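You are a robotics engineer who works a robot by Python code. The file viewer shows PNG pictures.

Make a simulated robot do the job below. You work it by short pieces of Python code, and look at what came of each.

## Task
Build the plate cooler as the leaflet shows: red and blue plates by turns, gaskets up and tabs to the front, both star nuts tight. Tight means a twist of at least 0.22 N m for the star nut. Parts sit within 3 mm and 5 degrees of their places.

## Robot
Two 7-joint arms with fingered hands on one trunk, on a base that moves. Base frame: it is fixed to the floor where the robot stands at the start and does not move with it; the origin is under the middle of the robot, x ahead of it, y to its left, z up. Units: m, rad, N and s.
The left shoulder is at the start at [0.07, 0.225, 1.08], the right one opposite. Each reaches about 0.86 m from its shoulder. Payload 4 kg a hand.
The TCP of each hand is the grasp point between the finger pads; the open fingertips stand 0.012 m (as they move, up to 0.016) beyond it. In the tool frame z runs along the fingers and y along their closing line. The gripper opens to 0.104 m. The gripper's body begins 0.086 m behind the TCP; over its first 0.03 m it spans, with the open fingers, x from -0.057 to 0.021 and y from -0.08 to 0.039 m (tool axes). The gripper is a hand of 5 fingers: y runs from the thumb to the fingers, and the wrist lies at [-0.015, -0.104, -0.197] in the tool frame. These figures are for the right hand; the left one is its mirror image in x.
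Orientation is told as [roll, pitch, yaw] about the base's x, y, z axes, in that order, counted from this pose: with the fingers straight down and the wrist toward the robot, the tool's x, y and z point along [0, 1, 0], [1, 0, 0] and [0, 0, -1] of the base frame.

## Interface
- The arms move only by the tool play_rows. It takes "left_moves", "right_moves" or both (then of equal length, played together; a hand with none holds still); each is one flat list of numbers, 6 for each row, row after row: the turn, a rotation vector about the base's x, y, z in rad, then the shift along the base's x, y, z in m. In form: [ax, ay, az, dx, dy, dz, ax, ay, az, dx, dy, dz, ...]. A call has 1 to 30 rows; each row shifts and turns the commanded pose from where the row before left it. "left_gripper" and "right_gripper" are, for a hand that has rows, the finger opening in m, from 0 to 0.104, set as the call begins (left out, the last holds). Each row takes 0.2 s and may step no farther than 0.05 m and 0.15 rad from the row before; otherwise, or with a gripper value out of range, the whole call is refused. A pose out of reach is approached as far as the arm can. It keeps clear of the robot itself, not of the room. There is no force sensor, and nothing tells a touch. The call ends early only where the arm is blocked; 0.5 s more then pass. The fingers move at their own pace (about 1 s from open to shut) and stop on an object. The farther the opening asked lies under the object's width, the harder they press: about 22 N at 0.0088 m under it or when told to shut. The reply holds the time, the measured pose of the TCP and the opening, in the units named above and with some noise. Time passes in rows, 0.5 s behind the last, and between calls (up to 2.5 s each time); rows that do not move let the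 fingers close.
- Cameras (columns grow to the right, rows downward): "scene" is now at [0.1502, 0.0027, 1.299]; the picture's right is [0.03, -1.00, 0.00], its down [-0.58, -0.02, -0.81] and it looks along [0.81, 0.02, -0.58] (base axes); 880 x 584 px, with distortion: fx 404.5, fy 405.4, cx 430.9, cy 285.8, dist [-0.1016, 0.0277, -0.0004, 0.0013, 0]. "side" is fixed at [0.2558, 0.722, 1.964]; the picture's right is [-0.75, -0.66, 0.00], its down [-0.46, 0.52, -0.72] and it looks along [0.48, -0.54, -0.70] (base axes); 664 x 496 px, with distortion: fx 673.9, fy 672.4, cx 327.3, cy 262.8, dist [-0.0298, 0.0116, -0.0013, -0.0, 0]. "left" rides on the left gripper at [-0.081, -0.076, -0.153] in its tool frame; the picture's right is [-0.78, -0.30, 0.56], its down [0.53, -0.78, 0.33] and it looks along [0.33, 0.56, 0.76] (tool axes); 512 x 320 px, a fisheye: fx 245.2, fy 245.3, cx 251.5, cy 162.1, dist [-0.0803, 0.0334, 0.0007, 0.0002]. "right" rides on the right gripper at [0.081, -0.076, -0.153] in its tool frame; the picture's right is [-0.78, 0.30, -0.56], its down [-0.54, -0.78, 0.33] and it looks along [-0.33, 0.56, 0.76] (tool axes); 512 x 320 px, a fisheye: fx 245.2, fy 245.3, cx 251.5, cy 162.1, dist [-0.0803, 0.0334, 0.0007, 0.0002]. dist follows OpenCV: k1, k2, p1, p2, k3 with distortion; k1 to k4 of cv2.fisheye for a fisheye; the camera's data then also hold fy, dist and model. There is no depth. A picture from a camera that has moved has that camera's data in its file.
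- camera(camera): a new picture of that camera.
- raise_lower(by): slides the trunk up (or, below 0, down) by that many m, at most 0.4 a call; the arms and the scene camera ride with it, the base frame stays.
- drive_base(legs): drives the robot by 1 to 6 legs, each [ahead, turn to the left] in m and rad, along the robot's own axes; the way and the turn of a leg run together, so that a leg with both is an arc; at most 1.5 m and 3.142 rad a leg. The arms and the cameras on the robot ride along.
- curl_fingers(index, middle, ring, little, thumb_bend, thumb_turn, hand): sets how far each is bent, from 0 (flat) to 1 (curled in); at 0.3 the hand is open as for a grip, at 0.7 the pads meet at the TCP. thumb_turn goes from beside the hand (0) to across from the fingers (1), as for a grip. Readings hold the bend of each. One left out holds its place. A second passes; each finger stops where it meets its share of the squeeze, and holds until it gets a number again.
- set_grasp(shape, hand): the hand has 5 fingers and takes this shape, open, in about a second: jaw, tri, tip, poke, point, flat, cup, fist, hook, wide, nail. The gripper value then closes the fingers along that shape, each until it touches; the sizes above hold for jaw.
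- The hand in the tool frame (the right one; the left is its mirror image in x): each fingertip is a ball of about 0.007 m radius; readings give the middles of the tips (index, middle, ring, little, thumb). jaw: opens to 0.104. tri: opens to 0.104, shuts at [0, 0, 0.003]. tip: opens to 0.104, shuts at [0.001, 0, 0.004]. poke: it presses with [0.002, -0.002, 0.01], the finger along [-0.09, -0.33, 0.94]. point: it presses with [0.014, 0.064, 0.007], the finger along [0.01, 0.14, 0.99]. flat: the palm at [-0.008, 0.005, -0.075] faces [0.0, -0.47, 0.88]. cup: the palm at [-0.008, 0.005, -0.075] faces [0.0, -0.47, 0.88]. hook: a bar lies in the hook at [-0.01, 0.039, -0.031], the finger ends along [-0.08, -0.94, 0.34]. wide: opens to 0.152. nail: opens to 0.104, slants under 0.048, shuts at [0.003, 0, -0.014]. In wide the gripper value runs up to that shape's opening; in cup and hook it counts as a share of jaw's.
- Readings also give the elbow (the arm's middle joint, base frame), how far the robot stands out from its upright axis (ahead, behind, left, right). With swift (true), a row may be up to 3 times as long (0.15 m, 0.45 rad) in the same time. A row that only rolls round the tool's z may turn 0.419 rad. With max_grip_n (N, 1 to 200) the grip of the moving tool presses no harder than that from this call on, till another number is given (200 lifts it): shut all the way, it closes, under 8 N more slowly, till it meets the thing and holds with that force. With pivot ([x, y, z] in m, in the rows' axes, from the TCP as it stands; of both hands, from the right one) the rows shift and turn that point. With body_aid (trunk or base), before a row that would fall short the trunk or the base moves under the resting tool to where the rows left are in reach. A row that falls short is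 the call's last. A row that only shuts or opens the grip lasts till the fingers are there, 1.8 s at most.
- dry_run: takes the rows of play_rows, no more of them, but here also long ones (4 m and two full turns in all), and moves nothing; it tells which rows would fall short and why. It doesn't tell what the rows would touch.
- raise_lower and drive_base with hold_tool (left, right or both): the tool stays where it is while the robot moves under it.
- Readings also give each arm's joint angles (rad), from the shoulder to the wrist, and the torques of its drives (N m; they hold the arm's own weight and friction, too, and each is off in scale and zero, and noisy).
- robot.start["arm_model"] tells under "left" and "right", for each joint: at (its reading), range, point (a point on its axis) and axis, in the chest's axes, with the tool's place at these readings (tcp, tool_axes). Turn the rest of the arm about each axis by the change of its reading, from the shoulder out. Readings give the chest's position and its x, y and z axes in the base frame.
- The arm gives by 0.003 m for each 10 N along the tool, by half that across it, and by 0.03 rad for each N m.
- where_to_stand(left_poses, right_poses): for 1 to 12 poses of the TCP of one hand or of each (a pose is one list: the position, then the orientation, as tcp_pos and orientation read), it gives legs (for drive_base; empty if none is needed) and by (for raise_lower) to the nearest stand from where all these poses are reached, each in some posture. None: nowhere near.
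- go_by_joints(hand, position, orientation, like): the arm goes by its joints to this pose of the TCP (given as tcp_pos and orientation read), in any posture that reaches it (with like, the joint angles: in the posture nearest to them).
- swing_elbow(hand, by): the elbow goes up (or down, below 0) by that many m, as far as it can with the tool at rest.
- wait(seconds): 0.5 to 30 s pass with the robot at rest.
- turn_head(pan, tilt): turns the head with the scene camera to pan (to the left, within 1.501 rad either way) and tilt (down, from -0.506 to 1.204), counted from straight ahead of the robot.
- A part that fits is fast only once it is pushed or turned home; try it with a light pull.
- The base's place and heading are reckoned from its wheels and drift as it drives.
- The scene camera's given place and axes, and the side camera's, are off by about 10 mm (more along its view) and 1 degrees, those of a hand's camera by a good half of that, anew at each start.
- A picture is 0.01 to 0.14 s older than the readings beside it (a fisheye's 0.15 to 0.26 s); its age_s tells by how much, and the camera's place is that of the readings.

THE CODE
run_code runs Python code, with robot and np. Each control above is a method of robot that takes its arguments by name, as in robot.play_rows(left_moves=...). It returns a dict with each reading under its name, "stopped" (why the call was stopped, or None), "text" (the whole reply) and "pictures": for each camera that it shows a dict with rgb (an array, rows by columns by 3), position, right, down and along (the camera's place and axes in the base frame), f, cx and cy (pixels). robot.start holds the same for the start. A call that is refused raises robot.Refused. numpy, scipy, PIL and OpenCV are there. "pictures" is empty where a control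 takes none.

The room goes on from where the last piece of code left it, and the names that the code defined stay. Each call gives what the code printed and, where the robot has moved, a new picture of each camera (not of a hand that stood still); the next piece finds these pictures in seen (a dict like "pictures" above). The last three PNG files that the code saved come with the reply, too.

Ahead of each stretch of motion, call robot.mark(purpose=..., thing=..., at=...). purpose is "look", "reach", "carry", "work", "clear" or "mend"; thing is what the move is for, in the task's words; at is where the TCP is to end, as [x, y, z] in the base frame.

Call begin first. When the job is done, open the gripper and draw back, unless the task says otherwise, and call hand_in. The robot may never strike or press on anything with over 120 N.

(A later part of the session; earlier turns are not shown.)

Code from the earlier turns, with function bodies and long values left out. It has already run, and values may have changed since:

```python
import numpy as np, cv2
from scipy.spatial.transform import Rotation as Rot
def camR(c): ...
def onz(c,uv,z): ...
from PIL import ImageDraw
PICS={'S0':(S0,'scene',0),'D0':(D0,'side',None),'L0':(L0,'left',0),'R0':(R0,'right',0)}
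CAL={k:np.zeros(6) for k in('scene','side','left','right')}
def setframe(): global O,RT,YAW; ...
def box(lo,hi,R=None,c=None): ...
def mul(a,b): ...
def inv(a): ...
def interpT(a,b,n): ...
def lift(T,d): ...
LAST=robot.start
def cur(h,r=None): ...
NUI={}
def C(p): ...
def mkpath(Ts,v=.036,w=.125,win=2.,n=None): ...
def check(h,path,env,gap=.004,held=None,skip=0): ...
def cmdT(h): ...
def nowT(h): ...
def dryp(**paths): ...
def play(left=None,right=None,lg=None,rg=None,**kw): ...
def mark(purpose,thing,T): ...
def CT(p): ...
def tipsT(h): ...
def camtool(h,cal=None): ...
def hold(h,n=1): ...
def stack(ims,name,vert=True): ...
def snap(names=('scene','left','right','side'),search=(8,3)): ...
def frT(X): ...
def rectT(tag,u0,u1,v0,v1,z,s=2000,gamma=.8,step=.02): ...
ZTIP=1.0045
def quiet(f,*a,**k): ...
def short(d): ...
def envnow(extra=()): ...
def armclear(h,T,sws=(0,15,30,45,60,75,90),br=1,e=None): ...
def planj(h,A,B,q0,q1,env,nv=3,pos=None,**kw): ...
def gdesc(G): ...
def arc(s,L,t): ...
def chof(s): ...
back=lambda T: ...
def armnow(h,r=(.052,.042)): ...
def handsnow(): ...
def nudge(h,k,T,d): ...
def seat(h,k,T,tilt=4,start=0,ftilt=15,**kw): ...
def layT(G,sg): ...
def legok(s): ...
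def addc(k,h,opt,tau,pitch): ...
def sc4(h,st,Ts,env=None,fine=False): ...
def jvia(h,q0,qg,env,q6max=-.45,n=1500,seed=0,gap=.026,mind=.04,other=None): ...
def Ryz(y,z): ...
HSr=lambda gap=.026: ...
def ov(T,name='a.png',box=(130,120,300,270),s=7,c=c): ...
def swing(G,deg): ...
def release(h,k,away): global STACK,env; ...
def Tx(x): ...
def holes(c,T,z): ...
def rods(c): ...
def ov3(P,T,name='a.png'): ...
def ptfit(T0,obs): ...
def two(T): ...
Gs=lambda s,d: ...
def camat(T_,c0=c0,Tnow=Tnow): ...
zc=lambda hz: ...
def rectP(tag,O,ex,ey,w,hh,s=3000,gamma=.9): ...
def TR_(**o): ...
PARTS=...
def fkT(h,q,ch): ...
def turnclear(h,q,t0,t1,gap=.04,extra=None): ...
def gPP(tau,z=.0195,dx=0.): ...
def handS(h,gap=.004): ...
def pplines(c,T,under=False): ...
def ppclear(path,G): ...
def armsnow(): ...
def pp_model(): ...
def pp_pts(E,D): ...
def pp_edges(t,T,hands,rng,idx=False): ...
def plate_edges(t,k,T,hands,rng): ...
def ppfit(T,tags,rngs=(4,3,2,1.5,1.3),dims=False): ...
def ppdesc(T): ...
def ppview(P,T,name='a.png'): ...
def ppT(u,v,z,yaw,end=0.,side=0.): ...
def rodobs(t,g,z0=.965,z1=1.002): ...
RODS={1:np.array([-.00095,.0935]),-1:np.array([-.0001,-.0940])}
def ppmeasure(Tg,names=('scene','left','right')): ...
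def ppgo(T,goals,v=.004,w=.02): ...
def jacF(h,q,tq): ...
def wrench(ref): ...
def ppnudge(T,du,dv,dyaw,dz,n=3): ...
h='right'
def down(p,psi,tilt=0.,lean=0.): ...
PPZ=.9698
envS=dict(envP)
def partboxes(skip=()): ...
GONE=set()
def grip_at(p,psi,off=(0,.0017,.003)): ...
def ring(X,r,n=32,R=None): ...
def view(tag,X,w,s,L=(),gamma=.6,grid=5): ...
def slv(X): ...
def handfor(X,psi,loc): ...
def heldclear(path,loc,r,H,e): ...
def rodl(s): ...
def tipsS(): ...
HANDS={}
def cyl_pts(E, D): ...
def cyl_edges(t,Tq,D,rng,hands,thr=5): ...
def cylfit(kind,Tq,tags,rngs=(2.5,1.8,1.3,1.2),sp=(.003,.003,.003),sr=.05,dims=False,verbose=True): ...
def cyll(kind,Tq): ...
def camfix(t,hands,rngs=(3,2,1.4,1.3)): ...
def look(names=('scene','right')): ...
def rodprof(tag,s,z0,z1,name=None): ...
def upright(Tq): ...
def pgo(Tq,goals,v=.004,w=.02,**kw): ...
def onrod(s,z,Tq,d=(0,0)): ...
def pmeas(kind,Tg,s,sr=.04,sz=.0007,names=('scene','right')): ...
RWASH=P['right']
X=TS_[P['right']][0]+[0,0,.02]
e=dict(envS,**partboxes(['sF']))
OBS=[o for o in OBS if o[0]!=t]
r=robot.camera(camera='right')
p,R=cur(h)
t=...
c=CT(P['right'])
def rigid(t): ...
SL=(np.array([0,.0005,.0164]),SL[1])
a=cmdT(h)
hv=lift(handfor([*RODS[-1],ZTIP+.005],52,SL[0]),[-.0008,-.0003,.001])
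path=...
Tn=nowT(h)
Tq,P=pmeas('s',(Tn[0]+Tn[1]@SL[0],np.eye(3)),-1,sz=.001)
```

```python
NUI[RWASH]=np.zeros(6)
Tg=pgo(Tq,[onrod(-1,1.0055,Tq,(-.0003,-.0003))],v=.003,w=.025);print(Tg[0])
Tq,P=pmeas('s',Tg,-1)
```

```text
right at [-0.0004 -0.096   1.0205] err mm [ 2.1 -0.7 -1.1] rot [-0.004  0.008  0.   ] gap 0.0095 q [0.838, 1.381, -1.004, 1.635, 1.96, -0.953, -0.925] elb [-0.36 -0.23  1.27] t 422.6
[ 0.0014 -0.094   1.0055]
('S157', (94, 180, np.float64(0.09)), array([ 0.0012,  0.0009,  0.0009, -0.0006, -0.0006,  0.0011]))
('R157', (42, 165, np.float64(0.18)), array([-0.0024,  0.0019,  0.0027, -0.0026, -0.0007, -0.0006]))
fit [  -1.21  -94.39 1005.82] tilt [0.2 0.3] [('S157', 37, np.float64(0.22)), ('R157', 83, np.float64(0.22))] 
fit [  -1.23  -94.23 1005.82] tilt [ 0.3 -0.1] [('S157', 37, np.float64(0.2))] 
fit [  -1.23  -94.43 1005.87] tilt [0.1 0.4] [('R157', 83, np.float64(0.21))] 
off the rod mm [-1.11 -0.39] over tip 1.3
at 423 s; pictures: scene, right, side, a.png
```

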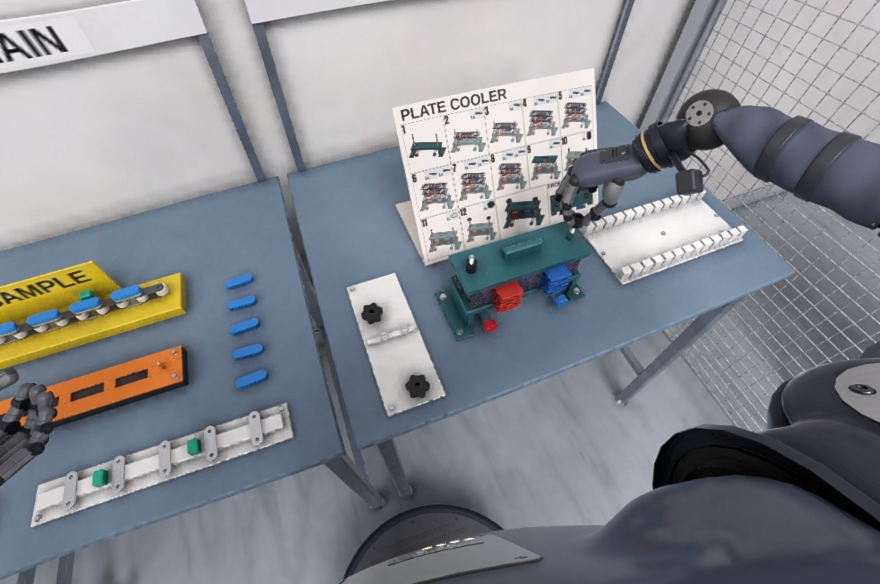

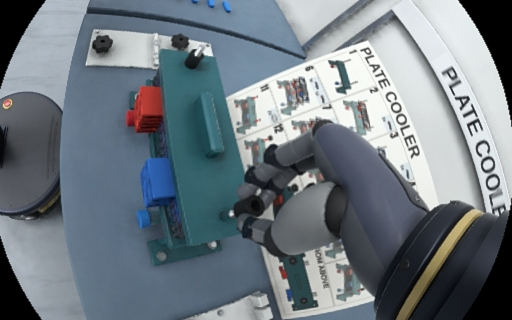

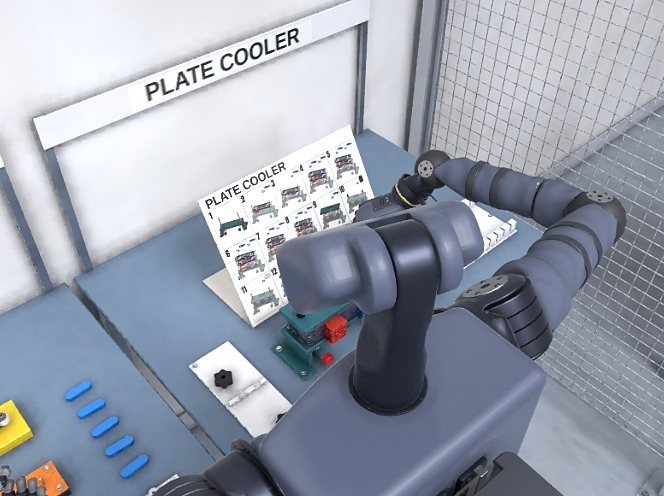

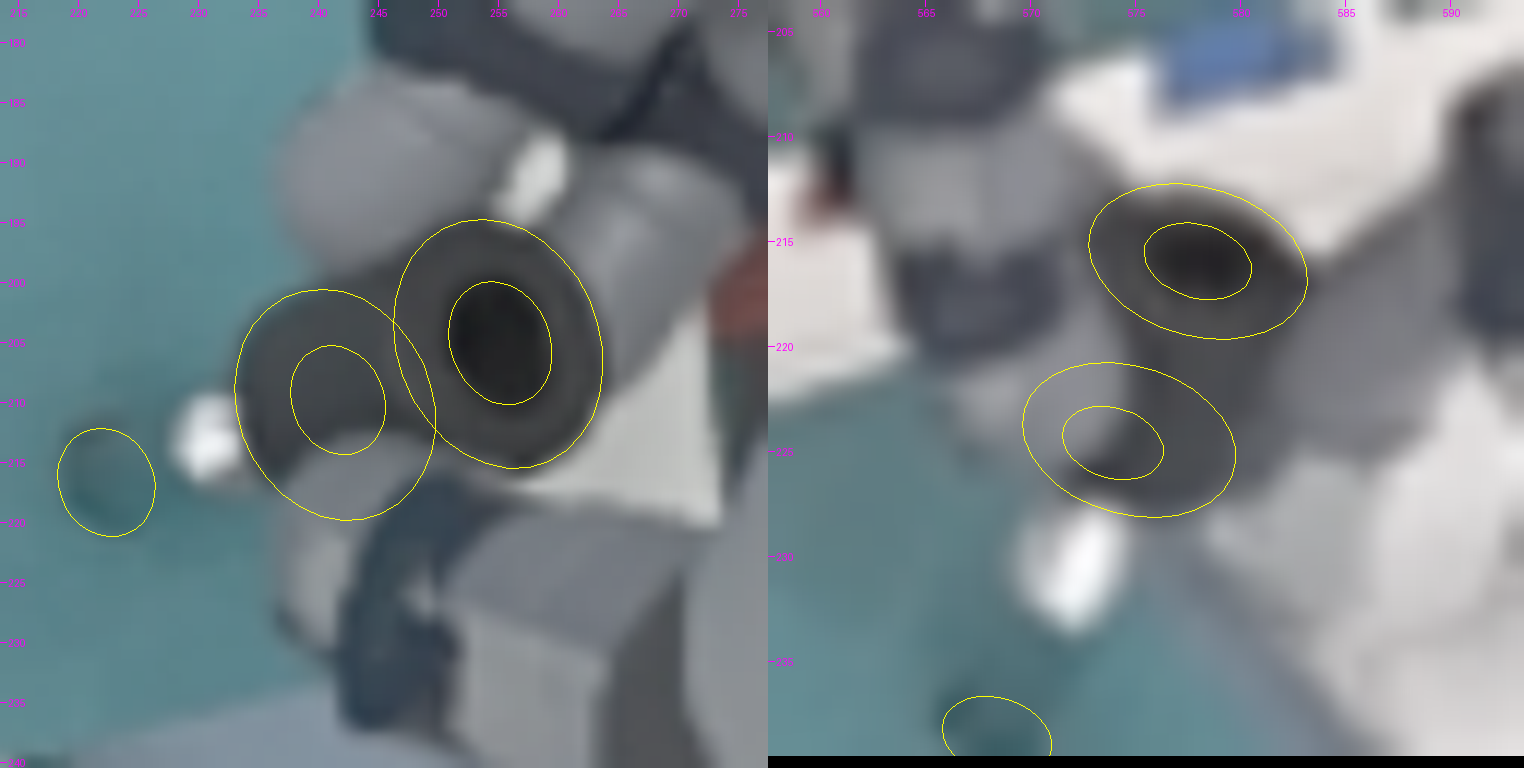

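```python
def pgo(Tq,goals,v=.004,w=.02,**kw):
    a=cmdT(h);G_=mul(inv(Tq),a);p=mkpath([a]+[mul(x,G_) for x in goals],v=v,w=w,win=1.);d=dryp(right=p);assert d.startswith('every'),d
    play(right=p,**kw);return goals[-1]
TREF=list(LAST['right_joint torques'])
Tg=pgo(Tq,[onrod(-1,1.0050,Tq,(0,-.0002)),onrod(-1,.9945,Tq,(0,-.0002))],v=[.0013,.004],w=.025);print(Tg[0],wrench(TREF))
Tq,P=pmeas('s',Tg,-1)
```

```text
right at [ 0.     -0.0944  1.009 ] err mm [ 1.4  0.8 -1.3] rot [-0.003  0.001  0.004] gap 0.0096 q [0.813, 1.37, -1.009, 1.621, 1.97, -0.922, -0.956] elb [-0.36 -0.23  1.26] t 424.1
[-0.0001 -0.0942  0.9945] [-6.85  2.36  1.25 -0.53 -1.41 -0.94]
('S158', (94, 177, np.float64(0.1)), array([ 0.0008,  0.0006,  0.0008, -0.0005, -0.0004,  0.0007]))
('R158', (40, 167, np.float64(0.2)), array([-0.0004,  0.0006,  0.0005, -0.0005,  0.0001, -0.001 ]))
fit [  0.63 -93.85 993.83] tilt [-0.8 -0.2] [('S158', 36, np.float64(0.18)), ('R158', 80, np.float64(0.21))] 
fit [  0.53 -93.49 993.83] tilt [-0.6 -0.6] [('S158', 36, np.float64(0.12))] 
fit [  0.57 -93.85 993.86] tilt [-0.7 -0.3] [('R158', 80, np.float64(0.19))] 
off the rod mm [0.73 0.15] over tip -10.7
at 424 s; pictures: scene, right, side, a.png
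```

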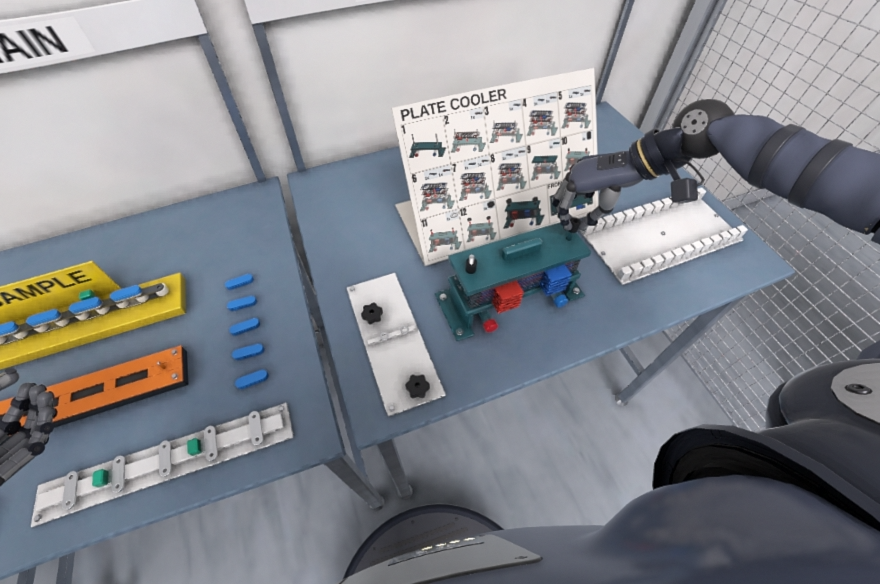

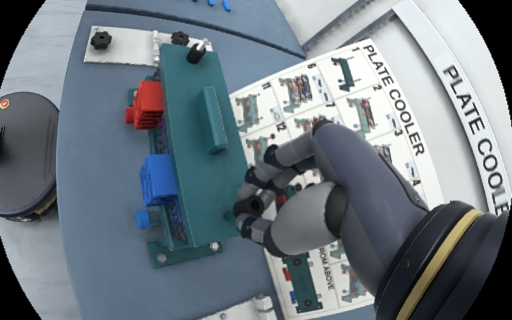

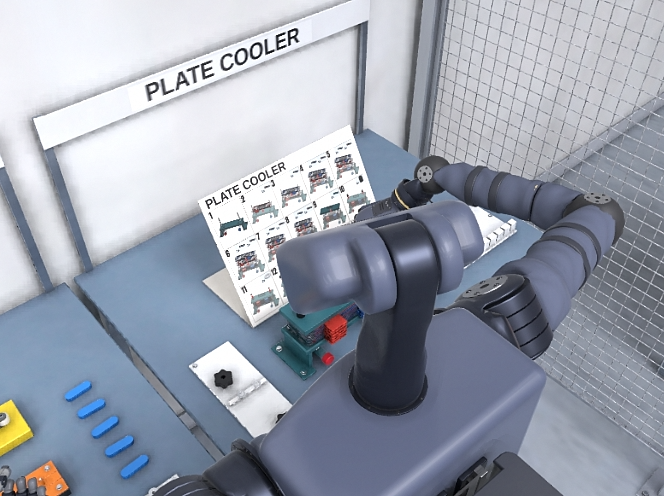

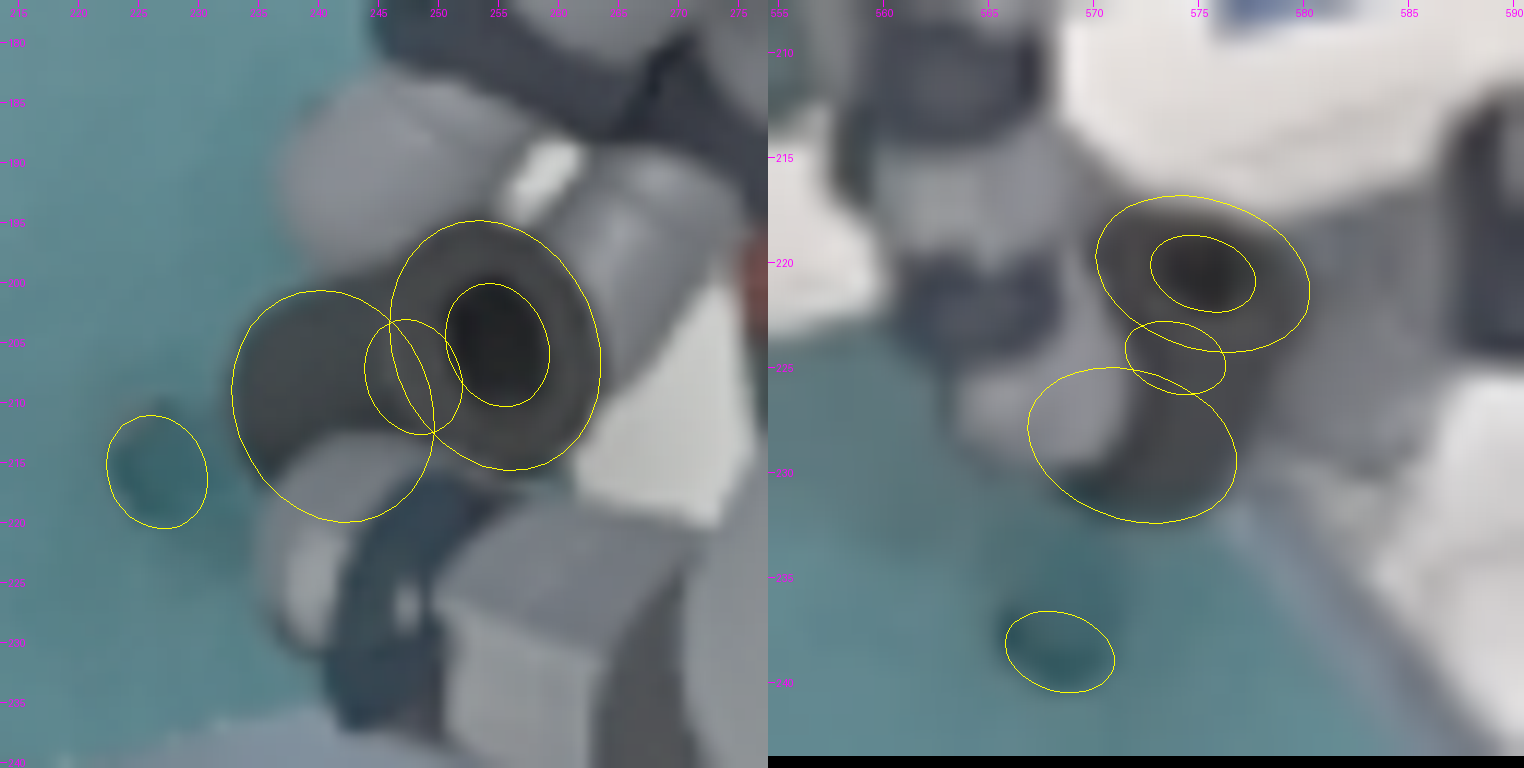

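```python
Tq=(np.array([.0004,-.0938,.9938]),np.eye(3))
TREF=list(LAST['right_joint torques'])
Tg=pgo(Tq,[onrod(-1,.9920,Tq,(0,-.0001)),onrod(-1,.9845,Tq,(0,-.0001))],v=[.002,.0035],w=.025);print(Tg[0],wrench(TREF),LAST['right_fingertips'])
Tq,P=pmeas('s',Tg,-1,sz=.002)
```

```text
right at [ 0.0003 -0.0949  0.9992] err mm [ 2.2  0.5 -1.8] rot [-0.002 -0.002  0.001] gap 0.0097 q [0.796, 1.363, -1.014, 1.613, 1.974, -0.901, -0.974] elb [-0.36 -0.23  1.26] t 425.4
[-0.0001 -0.0941  0.9845] [ 3.51 -1.55 -0.7   0.36  0.75  0.54] [[0.0086, 0.0096, 0.0041], [-0.0094, 0.0098, 0.0042], [-0.0256, -0.0042, -0.0653], [-0.0366, -0.0055, -0.0713], [0.0, -0.0132, 0.004]]
('S159', (92, 177, np.float64(0.1)), array([ 0.0006,  0.0008,  0.0005, -0.0002, -0.0001,  0.0007]))
('R159', (44, 167, np.float64(0.21)), array([ 0.0015,  0.0002, -0.0002, -0.0008,  0.0008,  0.0007]))
fit [  0.41 -94.33 984.83] tilt [-0.3  1.7] [('S159', 43, np.float64(0.29)), ('R159', 78, np.float64(0.28))] 
fit [ -0.02 -94.05 984.82] tilt [-0.8  1.5] [('S159', 43, np.float64(0.19))] 
fit [  0.45 -94.38 984.84] tilt [-0.1  1.8] [('R159', 77, np.float64(0.27))] 
off the rod mm [ 0.51 -0.33] over tip -19.7
at 425 s; pictures: scene, right, side, a.png
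```

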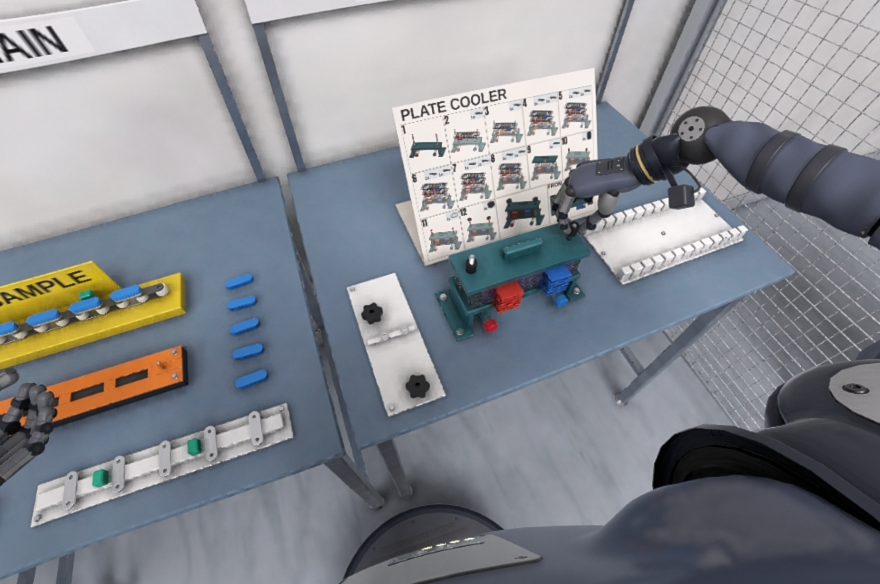

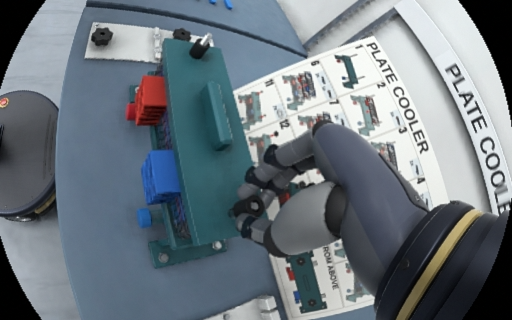

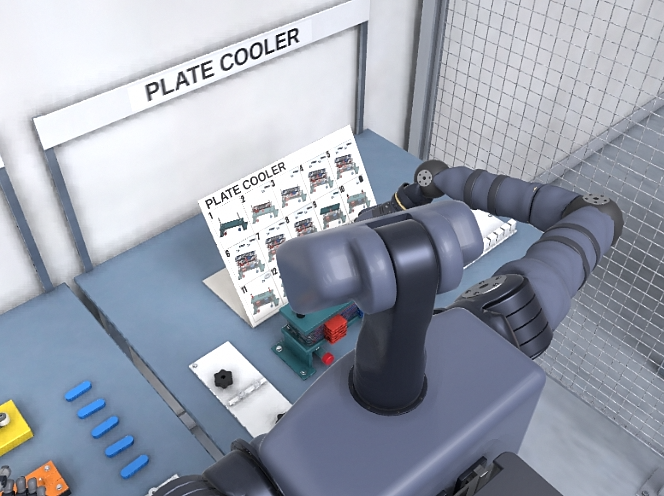

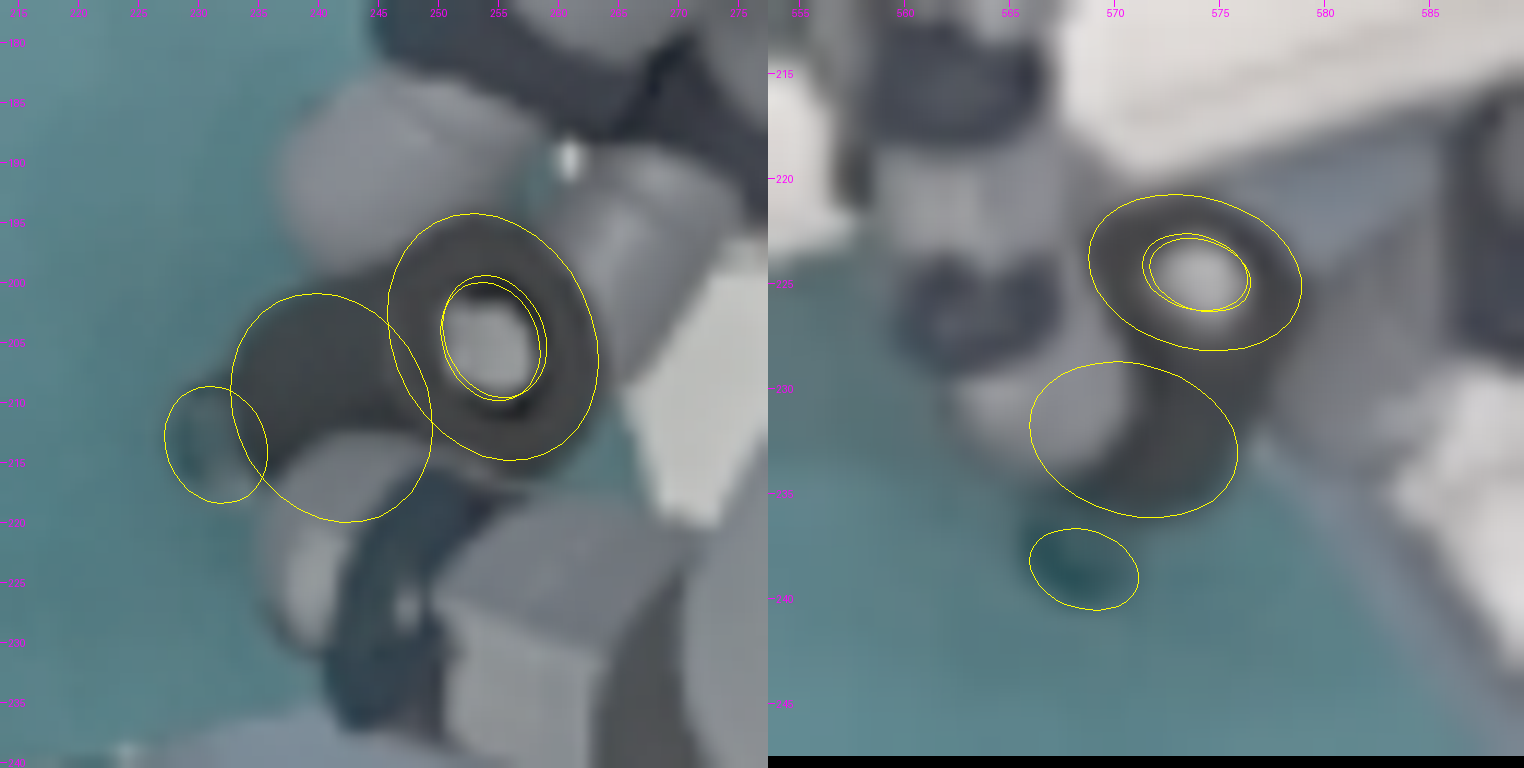

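```python
Tq=(np.array([RODS[-1][0]+.0002,RODS[-1][1],.9847]),np.eye(3))
Tg=pgo(Tq,[onrod(-1,.9700,Tq)],v=.005,w=.025);print(Tg[0],wrench(TREF))
a=cmdT(h);mark('clear','sleeve',lift(a,[0,0,.04]))
play(right=hold(h,1),rg=.026)
envS['slvR']=box([RODS[-1][0]-.0085,RODS[-1][1]-.0085,PPZ],[RODS[-1][0]+.0085,RODS[-1][1]+.0085,PPZ+.02])
P=look(('scene','right','side'))
stack([rectT(t,-.03,.02,.19,.28,.858,8000,1.3,.01) for t in(RWASH,P['scene'],P['side'],'R149')],'a.png')
X=np.array([*RODS[-1],.98]);L=[ring([*RODS[-1],PPZ],.0085),ring([*RODS[-1],PPZ+.02],.0085)]
stack([view(P['right'],X,32,10,L),view(P['scene'],X,20,16,L)],'b.png',False)
```

```text
right at [ 0.0003 -0.0949  0.9863] err mm [ 2.4  0.5 -0. ] rot [-0.002 -0.003  0.   ] gap 0.0097 q [0.824, 1.36, -1.084, 1.602, 1.991, -0.864, -1.0] elb [-0.36 -0.23  1.26] t 427.0
[-0.0001 -0.094   0.97  ] [ 1.56  0.72 -1.73 -0.17  0.73  0.29]
right at [-0.0013 -0.0951  0.9845] err mm [ 0.8  0.3 -1.8] rot [-0.001 -0.001  0.001] gap 0.0279 q [0.822, 1.36, -1.084, 1.602, 1.993, -0.862, -1.002] elb [-0.36 -0.23  1.25] t 428.5
('S160', (90, 176, np.float64(0.1)), array([ 0.0007,  0.0011,  0.0004,  0.    , -0.0001,  0.0008]))
('R160', (42, 162, np.float64(0.2)), array([-0.0007,  0.0012, -0.0004, -0.0011, -0.0011, -0.0008]))
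at 428 s; pictures: scene, right, side, a.png, b.png
```

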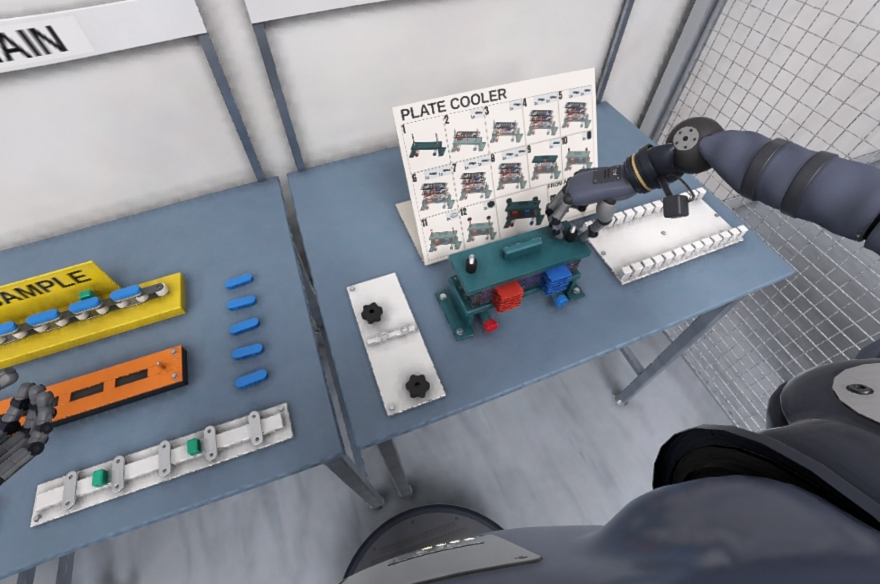

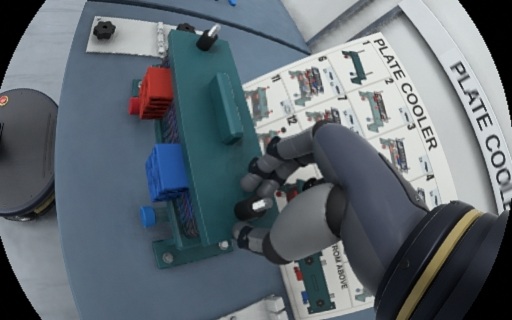

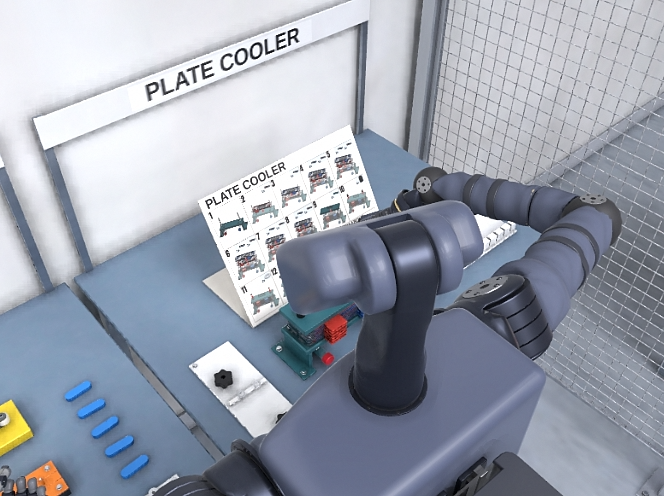

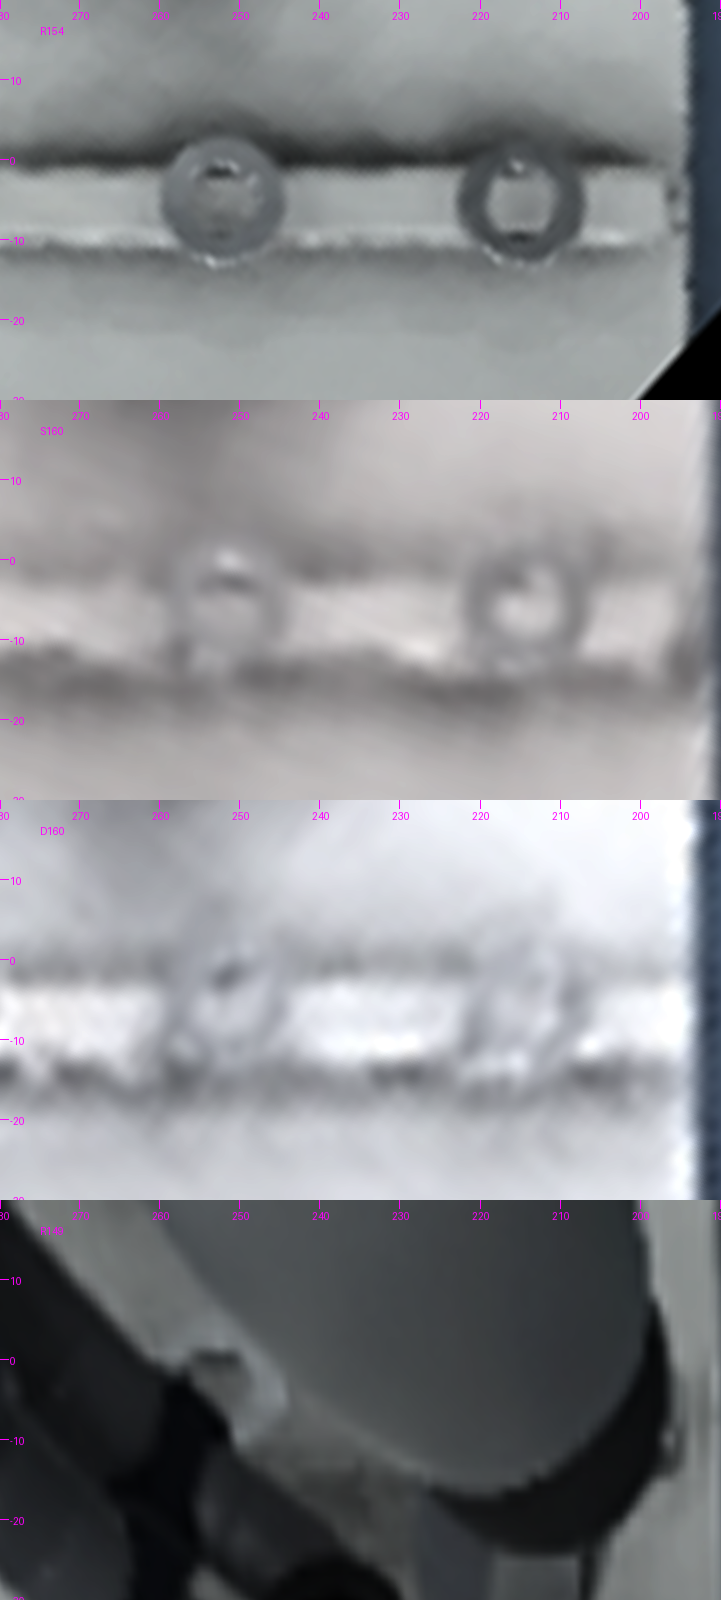

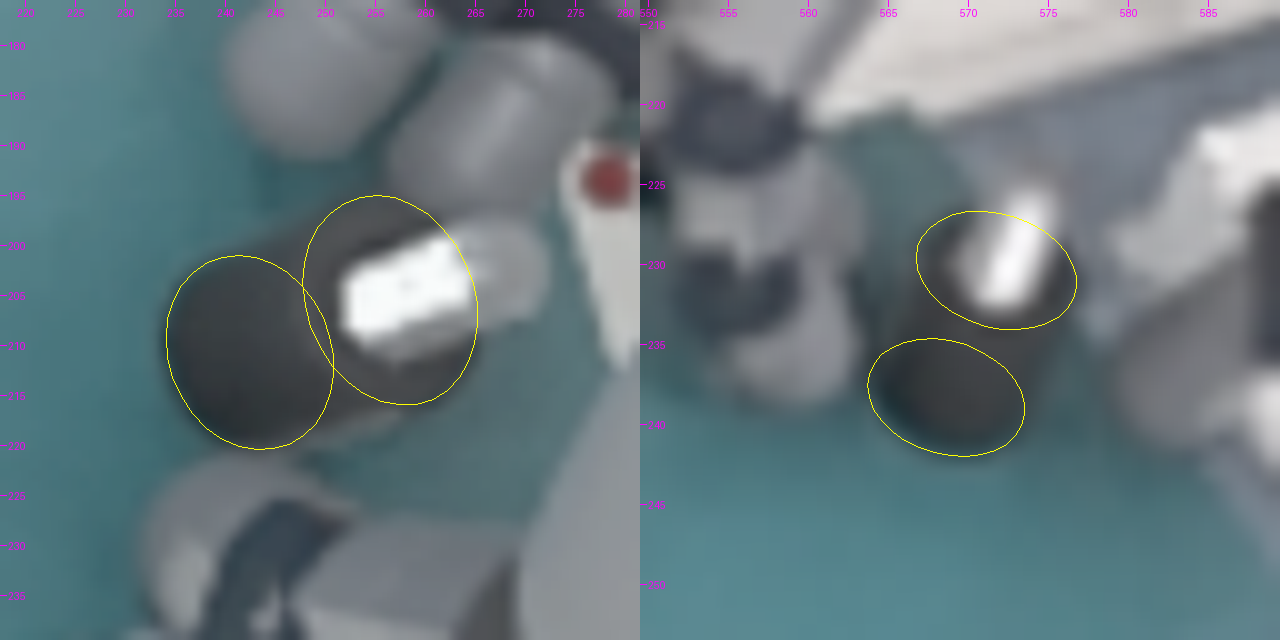

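```python
for t in('R150','R152','R153','R148','R155',RWASH,'S160','D160'): print(t,CT(t)['position'])
ims=[]
for t in('R150','R153','R148','R155'):
    im=rectT(t,-.03,.02,.185,.295,.857,7000,1.3,.01);d=ImageDraw.Draw(im);f=im.info['f']
    for k in('w1','w2'): d.line(f(ring(PARTS[k],.008)),fill=(255,255,0))
    ims.append(im)
stack(ims,'a.png')
ims=[]
for t in('R150','R153','R148','R155',RWASH,'S160'):
    im=rectT(t,-.15,.14,.18,.30,.849,2500,1.3,.02);ims.append(im)
stack(ims,'b.png',False)
```

```text
R150 [-0.1117  0.0626  1.1841]
R152 [-0.1143  0.0558  1.1657]
R153 [-0.1143  0.0538  1.1549]
R148 [-0.1475  0.1882  1.0513]
R155 [-0.0196  0.2639  1.0248]
R154 [-0.0205  0.2666  1.052 ]
S160 [-0.3531  0.2916  1.4876]
D160 [-0.6882  0.6354  1.9624]
at 428 s; pictures: a.png, b.png
```

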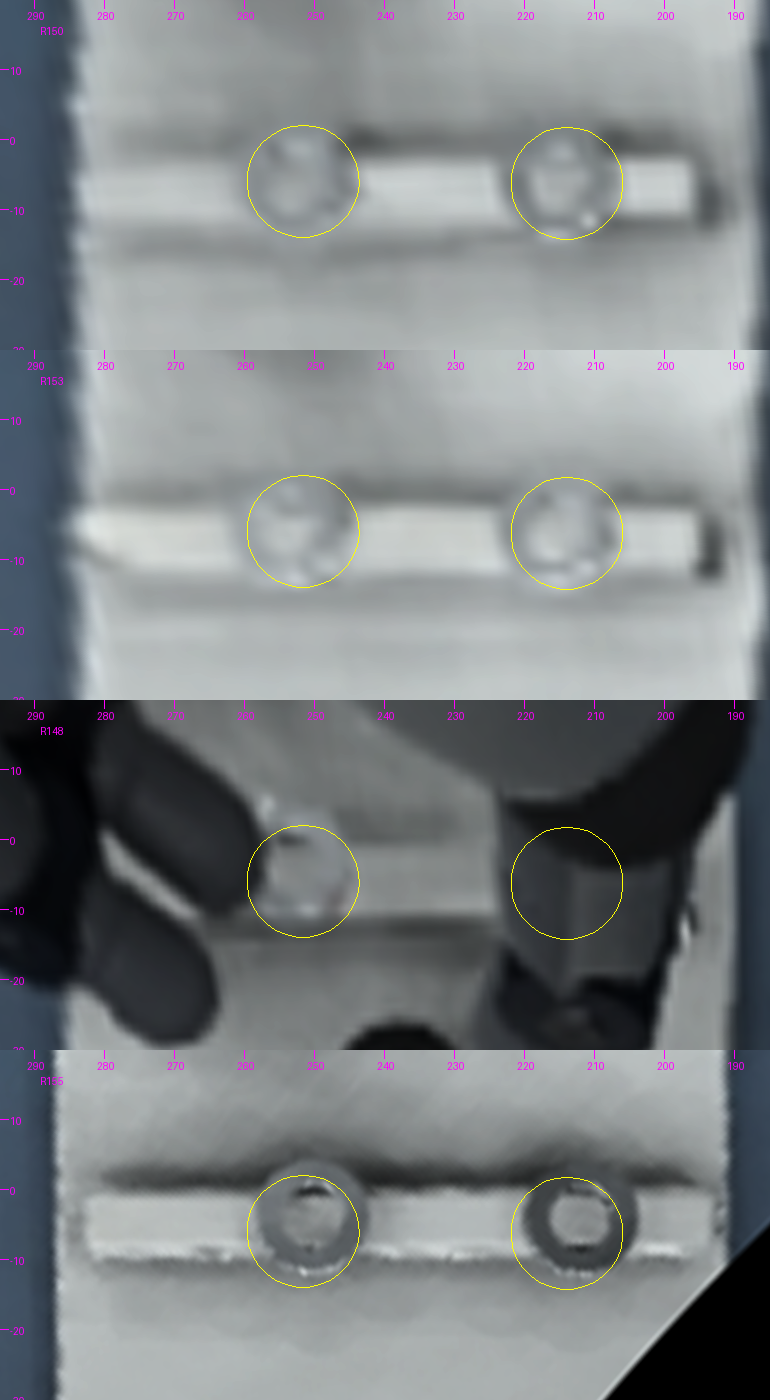

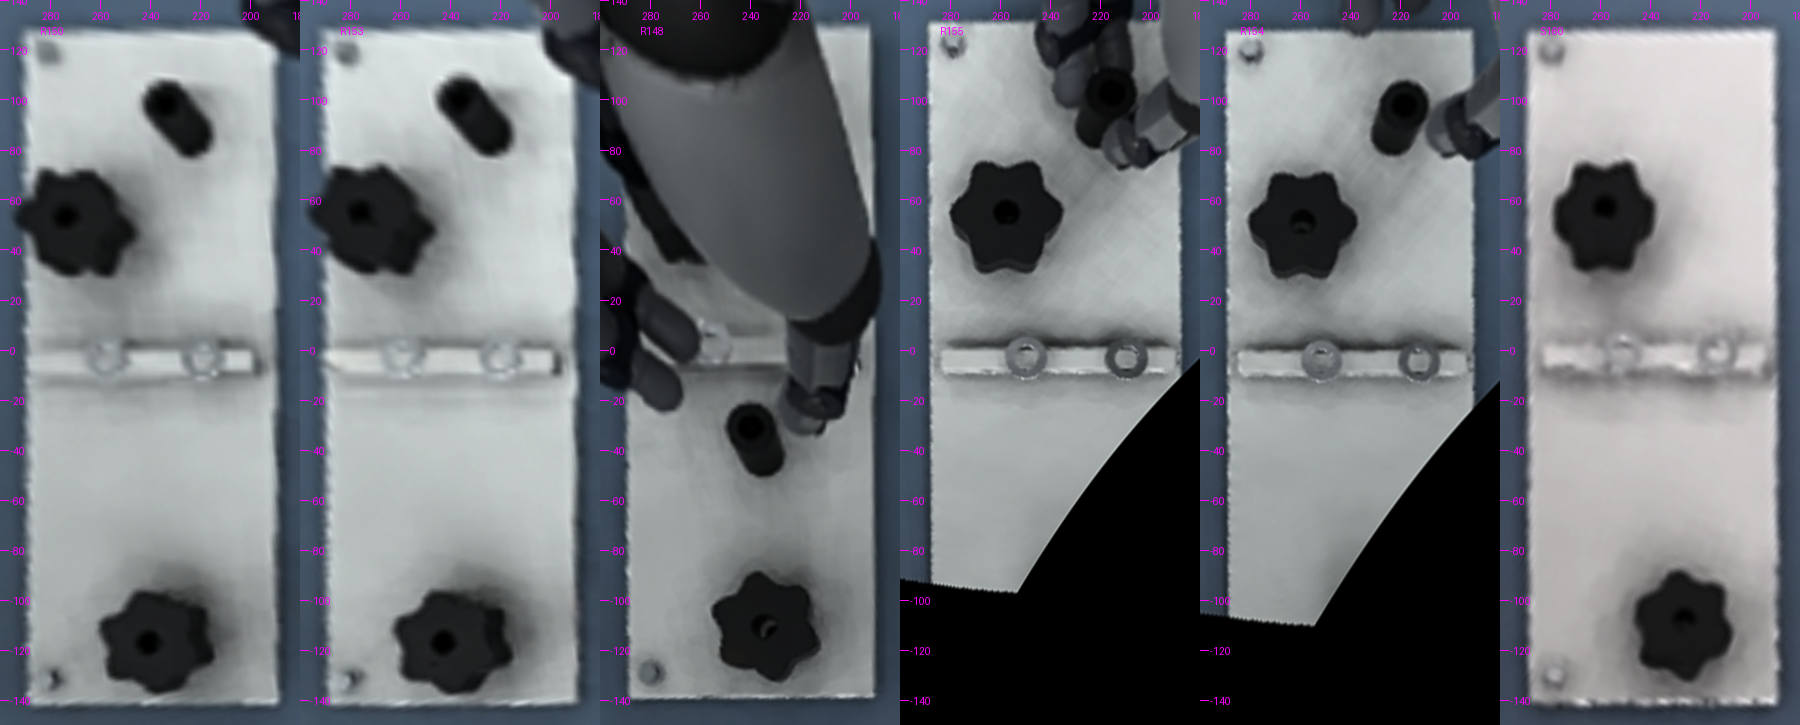

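```python
envS['rib']=box([-.0105,.195,.849],[-.0012,.283,.857])
PF=(np.array([0,.0003,.0038]),Ryz([0,1,.04],[.042,-.04,1]))
def pinch(X,psi): return mul(down(X,psi),inv(PF))
W2=np.array([-.0055,.2142,.8578]);W1=np.array([-.0055,.2517,.8578])
gW=pinch(W2,0);hov=lift(gW,[0,0,.025]);a=cmdT(h)
I=interpT(a,gW,10)
path=mkpath([a,lift(a,[0,0,.04]),(np.array([-.015,.0,1.045]),I[3][1]),(np.array([-.02,.13,1.04]),I[7][1]),(np.array([-.008,.205,.99]),gW[1]),hov],v=[.018,.036,.036,.036,.03],win=2)
e=dict(envS,**partboxes())
print(len(path),check(h,path,e,.026),check(h,path,e,.026,skip=4),dryp(right=path+[gW]))
print(check(h,[hov,gW],{k:v for k,v in e.items() if k not in('w2','tray','rib','table')},.026));print(armclear(h,gW,e=envS))
mark('reach','washer',gW)
play(right=path)
P=quiet(snap,('scene','right','side'));t=P['right'];print(NUI[t]);HANDS[t]=[tipsS()]
stack([view(t,W2,45,9,[ring(W2+[0,0,.0008],.008),ring(W1+[0,0,.0008],.008)],1.2),view(P['side'],W2,25,16,[ring(W2,.008)]+[ring(x,.007) for x in tipsT(h)[[0,1,4]]],1.2)],'a.png',False)
```

```text
18 ((np.float64(0.0018), 'slvR', 1), (9, None, 0)) ((np.float64(0.0195), 'nF', 17), (9, None, 0)) every row is in reach
((np.float64(0.0093), 'nF', 1), (9, None, 0))
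[(0, 0.103, 'ppl', 0.31), (15, 0.103, 'ppl', 0.5), (30, 0.103, 'ppl', 0.62), (45, 0.098, 'ppl', 0.62), (60, 0.095, 'ppl', 0.62), (75, 0.093, 'ppl', 0.62), (90, 0.094, 'ppl', 0.62)]
right at [-0.0054  0.2131  0.8847] err mm [ 0.5 -1.3 -1.9] rot [0.001 0.006 0.001] gap 0.0279 q [0.738, 0.597, -1.367, 1.946, 0.171, -1.377, 1.311] elb [-0.23 -0.08  1.1 ] t 432.9
[ 0.0016  0.0019  0.0008 -0.0008  0.0001 -0.001 ]
at 433 s; pictures: scene, right, side, a.png
```

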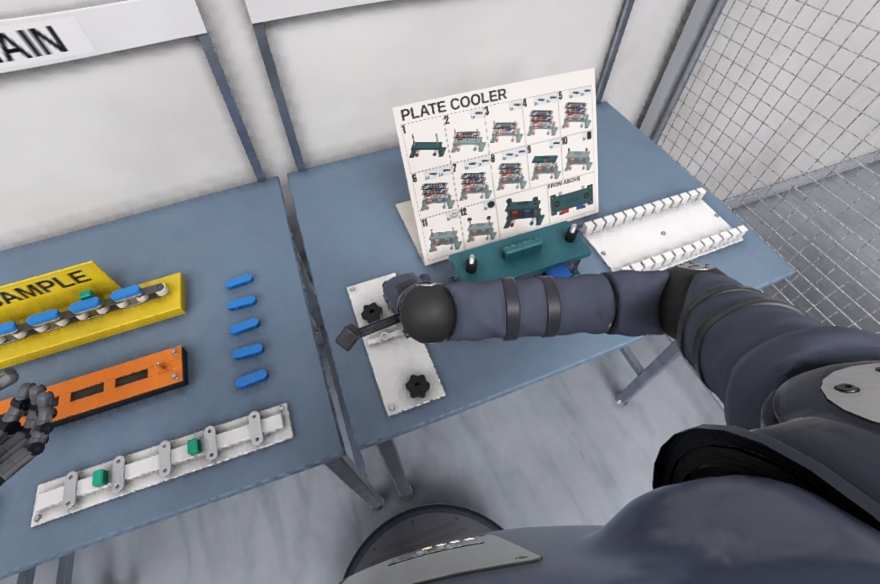

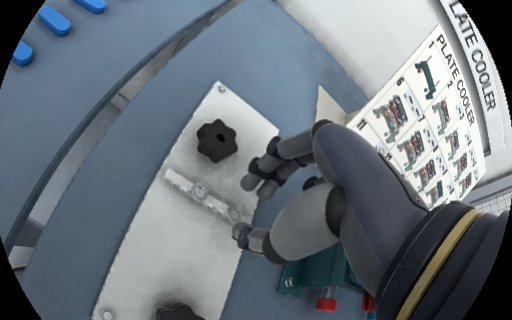

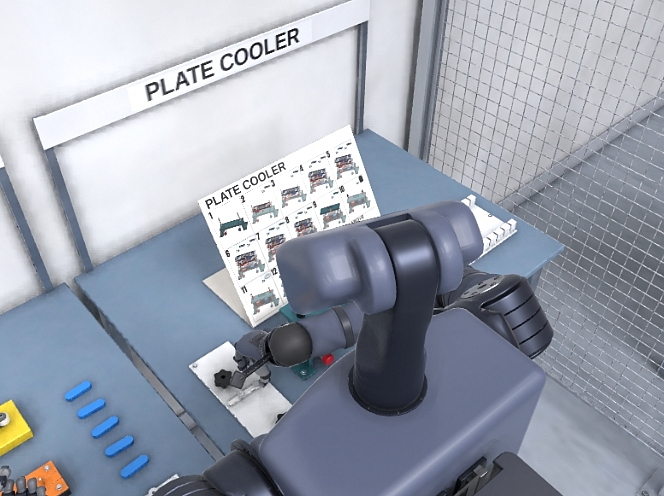

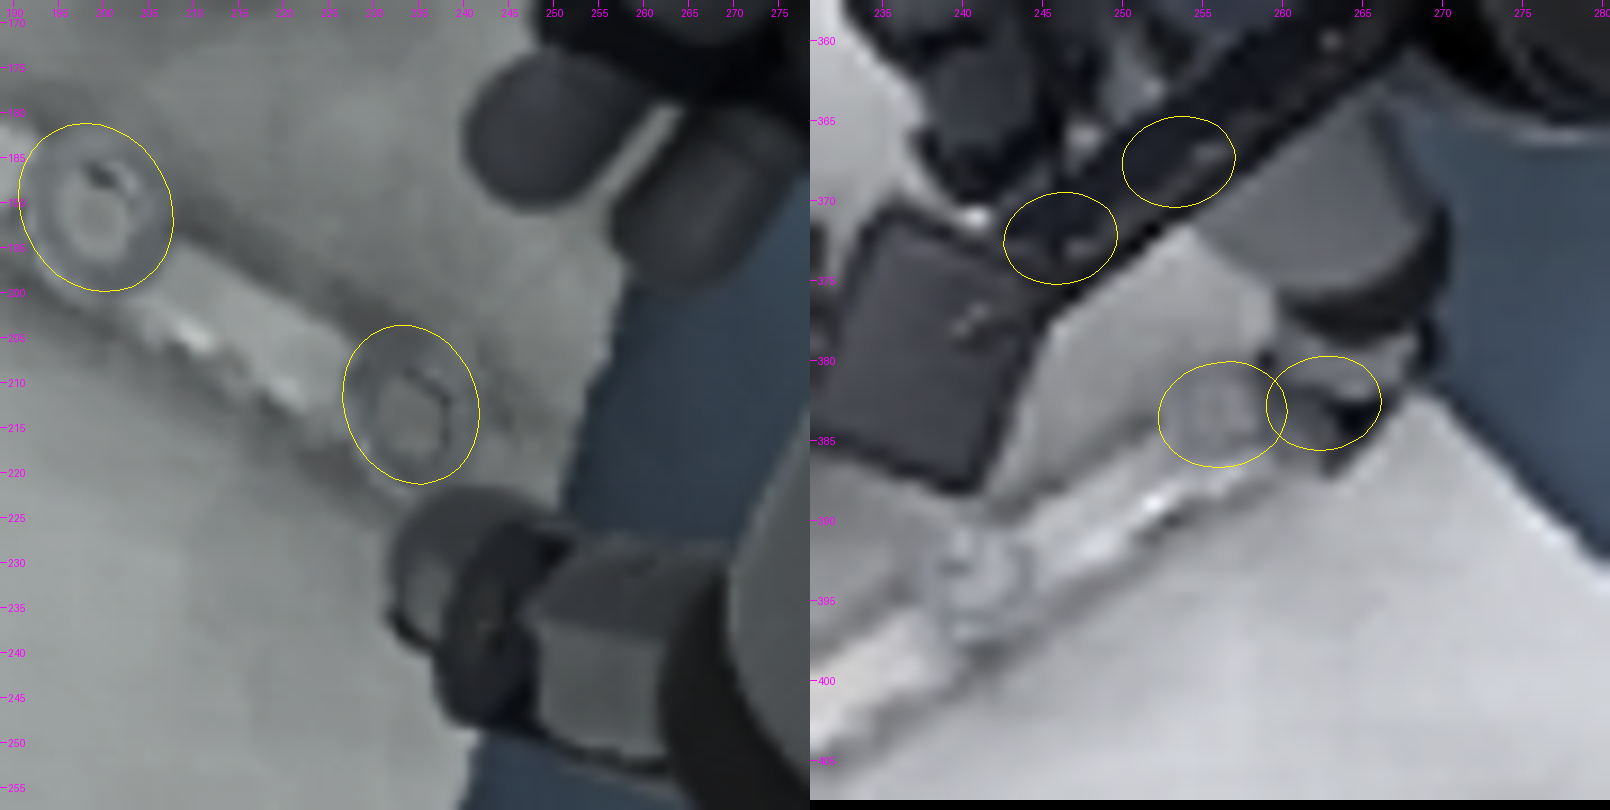

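```python
def tcpvis(t):
    c=CT(t);ct=camtool(h,CAL[h]);R=camR(c)@camR(ct).T;return c['position']-R@ct['position'],R
Tv=tcpvis(t);a=cmdT(h);print(len([o for o in OBS if o[0]==t]),(Tv[0]-a[0])*1e3,Rot.from_matrix(Tv[1]@a[1].T).as_rotvec().round(4))
for t_ in('R157','R158','R159','R160'): print(t_,tcpvis(t_)[0])
print(LAST['right_fingertips'])
```

```text
34 [-0.6301  0.1088 -2.3185] [0.0034 0.0067 0.0034]
R157 [-0.0018 -0.0953  1.0206]
R158 [ 0.0004 -0.0948  1.0081]
R159 [-0.0001 -0.0952  0.9997]
R160 [-0.0015 -0.0944  0.9842]
[[0.0091, 0.0197, 0.004], [-0.0088, 0.0193, 0.0044], [-0.0252, -0.0068, -0.0552], [-0.0359, -0.0073, -0.0617], [-0.0001, -0.0213, 0.0029]]
at 433 s; pictures: none, as the robot has not moved
```

```python
g=lift(gW,[0.0,-.0002,.0016])
mark('reach','washer',g)
play(right=mkpath([cmdT(h),g],v=.01,win=1))
P=quiet(snap,('right',));t=P['right'];HANDS[t]=[tipsS()];Tv=tcpvis(t);print(len([o for o in OBS if o[0]==t]),NUI[t],(Tv[0]-gW[0])*1e3)
tp=np.array(LAST['right_fingertips'])[[0,1,4]]@Tv[1].T+Tv[0];print(tp)
stack([view(t,W2,45,9,[ring(W2+[0,0,.0008],.008),ring(W1+[0,0,.0008],.008)],1.)],'a.png',False)
```

```text
right at [-0.0041  0.2147  0.863 ] err mm [ 1.8  0.5 -0.2] rot [0.001 0.006 0.001] gap 0.0279 q [0.723, 0.586, -1.398, 1.894, 0.138, -1.328, 1.335] elb [-0.23 -0.08  1.09] t 434.6
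32 [ 0.0021  0.002   0.0017 -0.0007 -0.0007 -0.0001] [ 0.4299 -0.36    0.3634]
[[ 0.0143  0.223   0.8583]
 [ 0.0139  0.2051  0.8586]
 [-0.0267  0.2137  0.8583]]
at 435 s; pictures: scene, right, side, a.png
```

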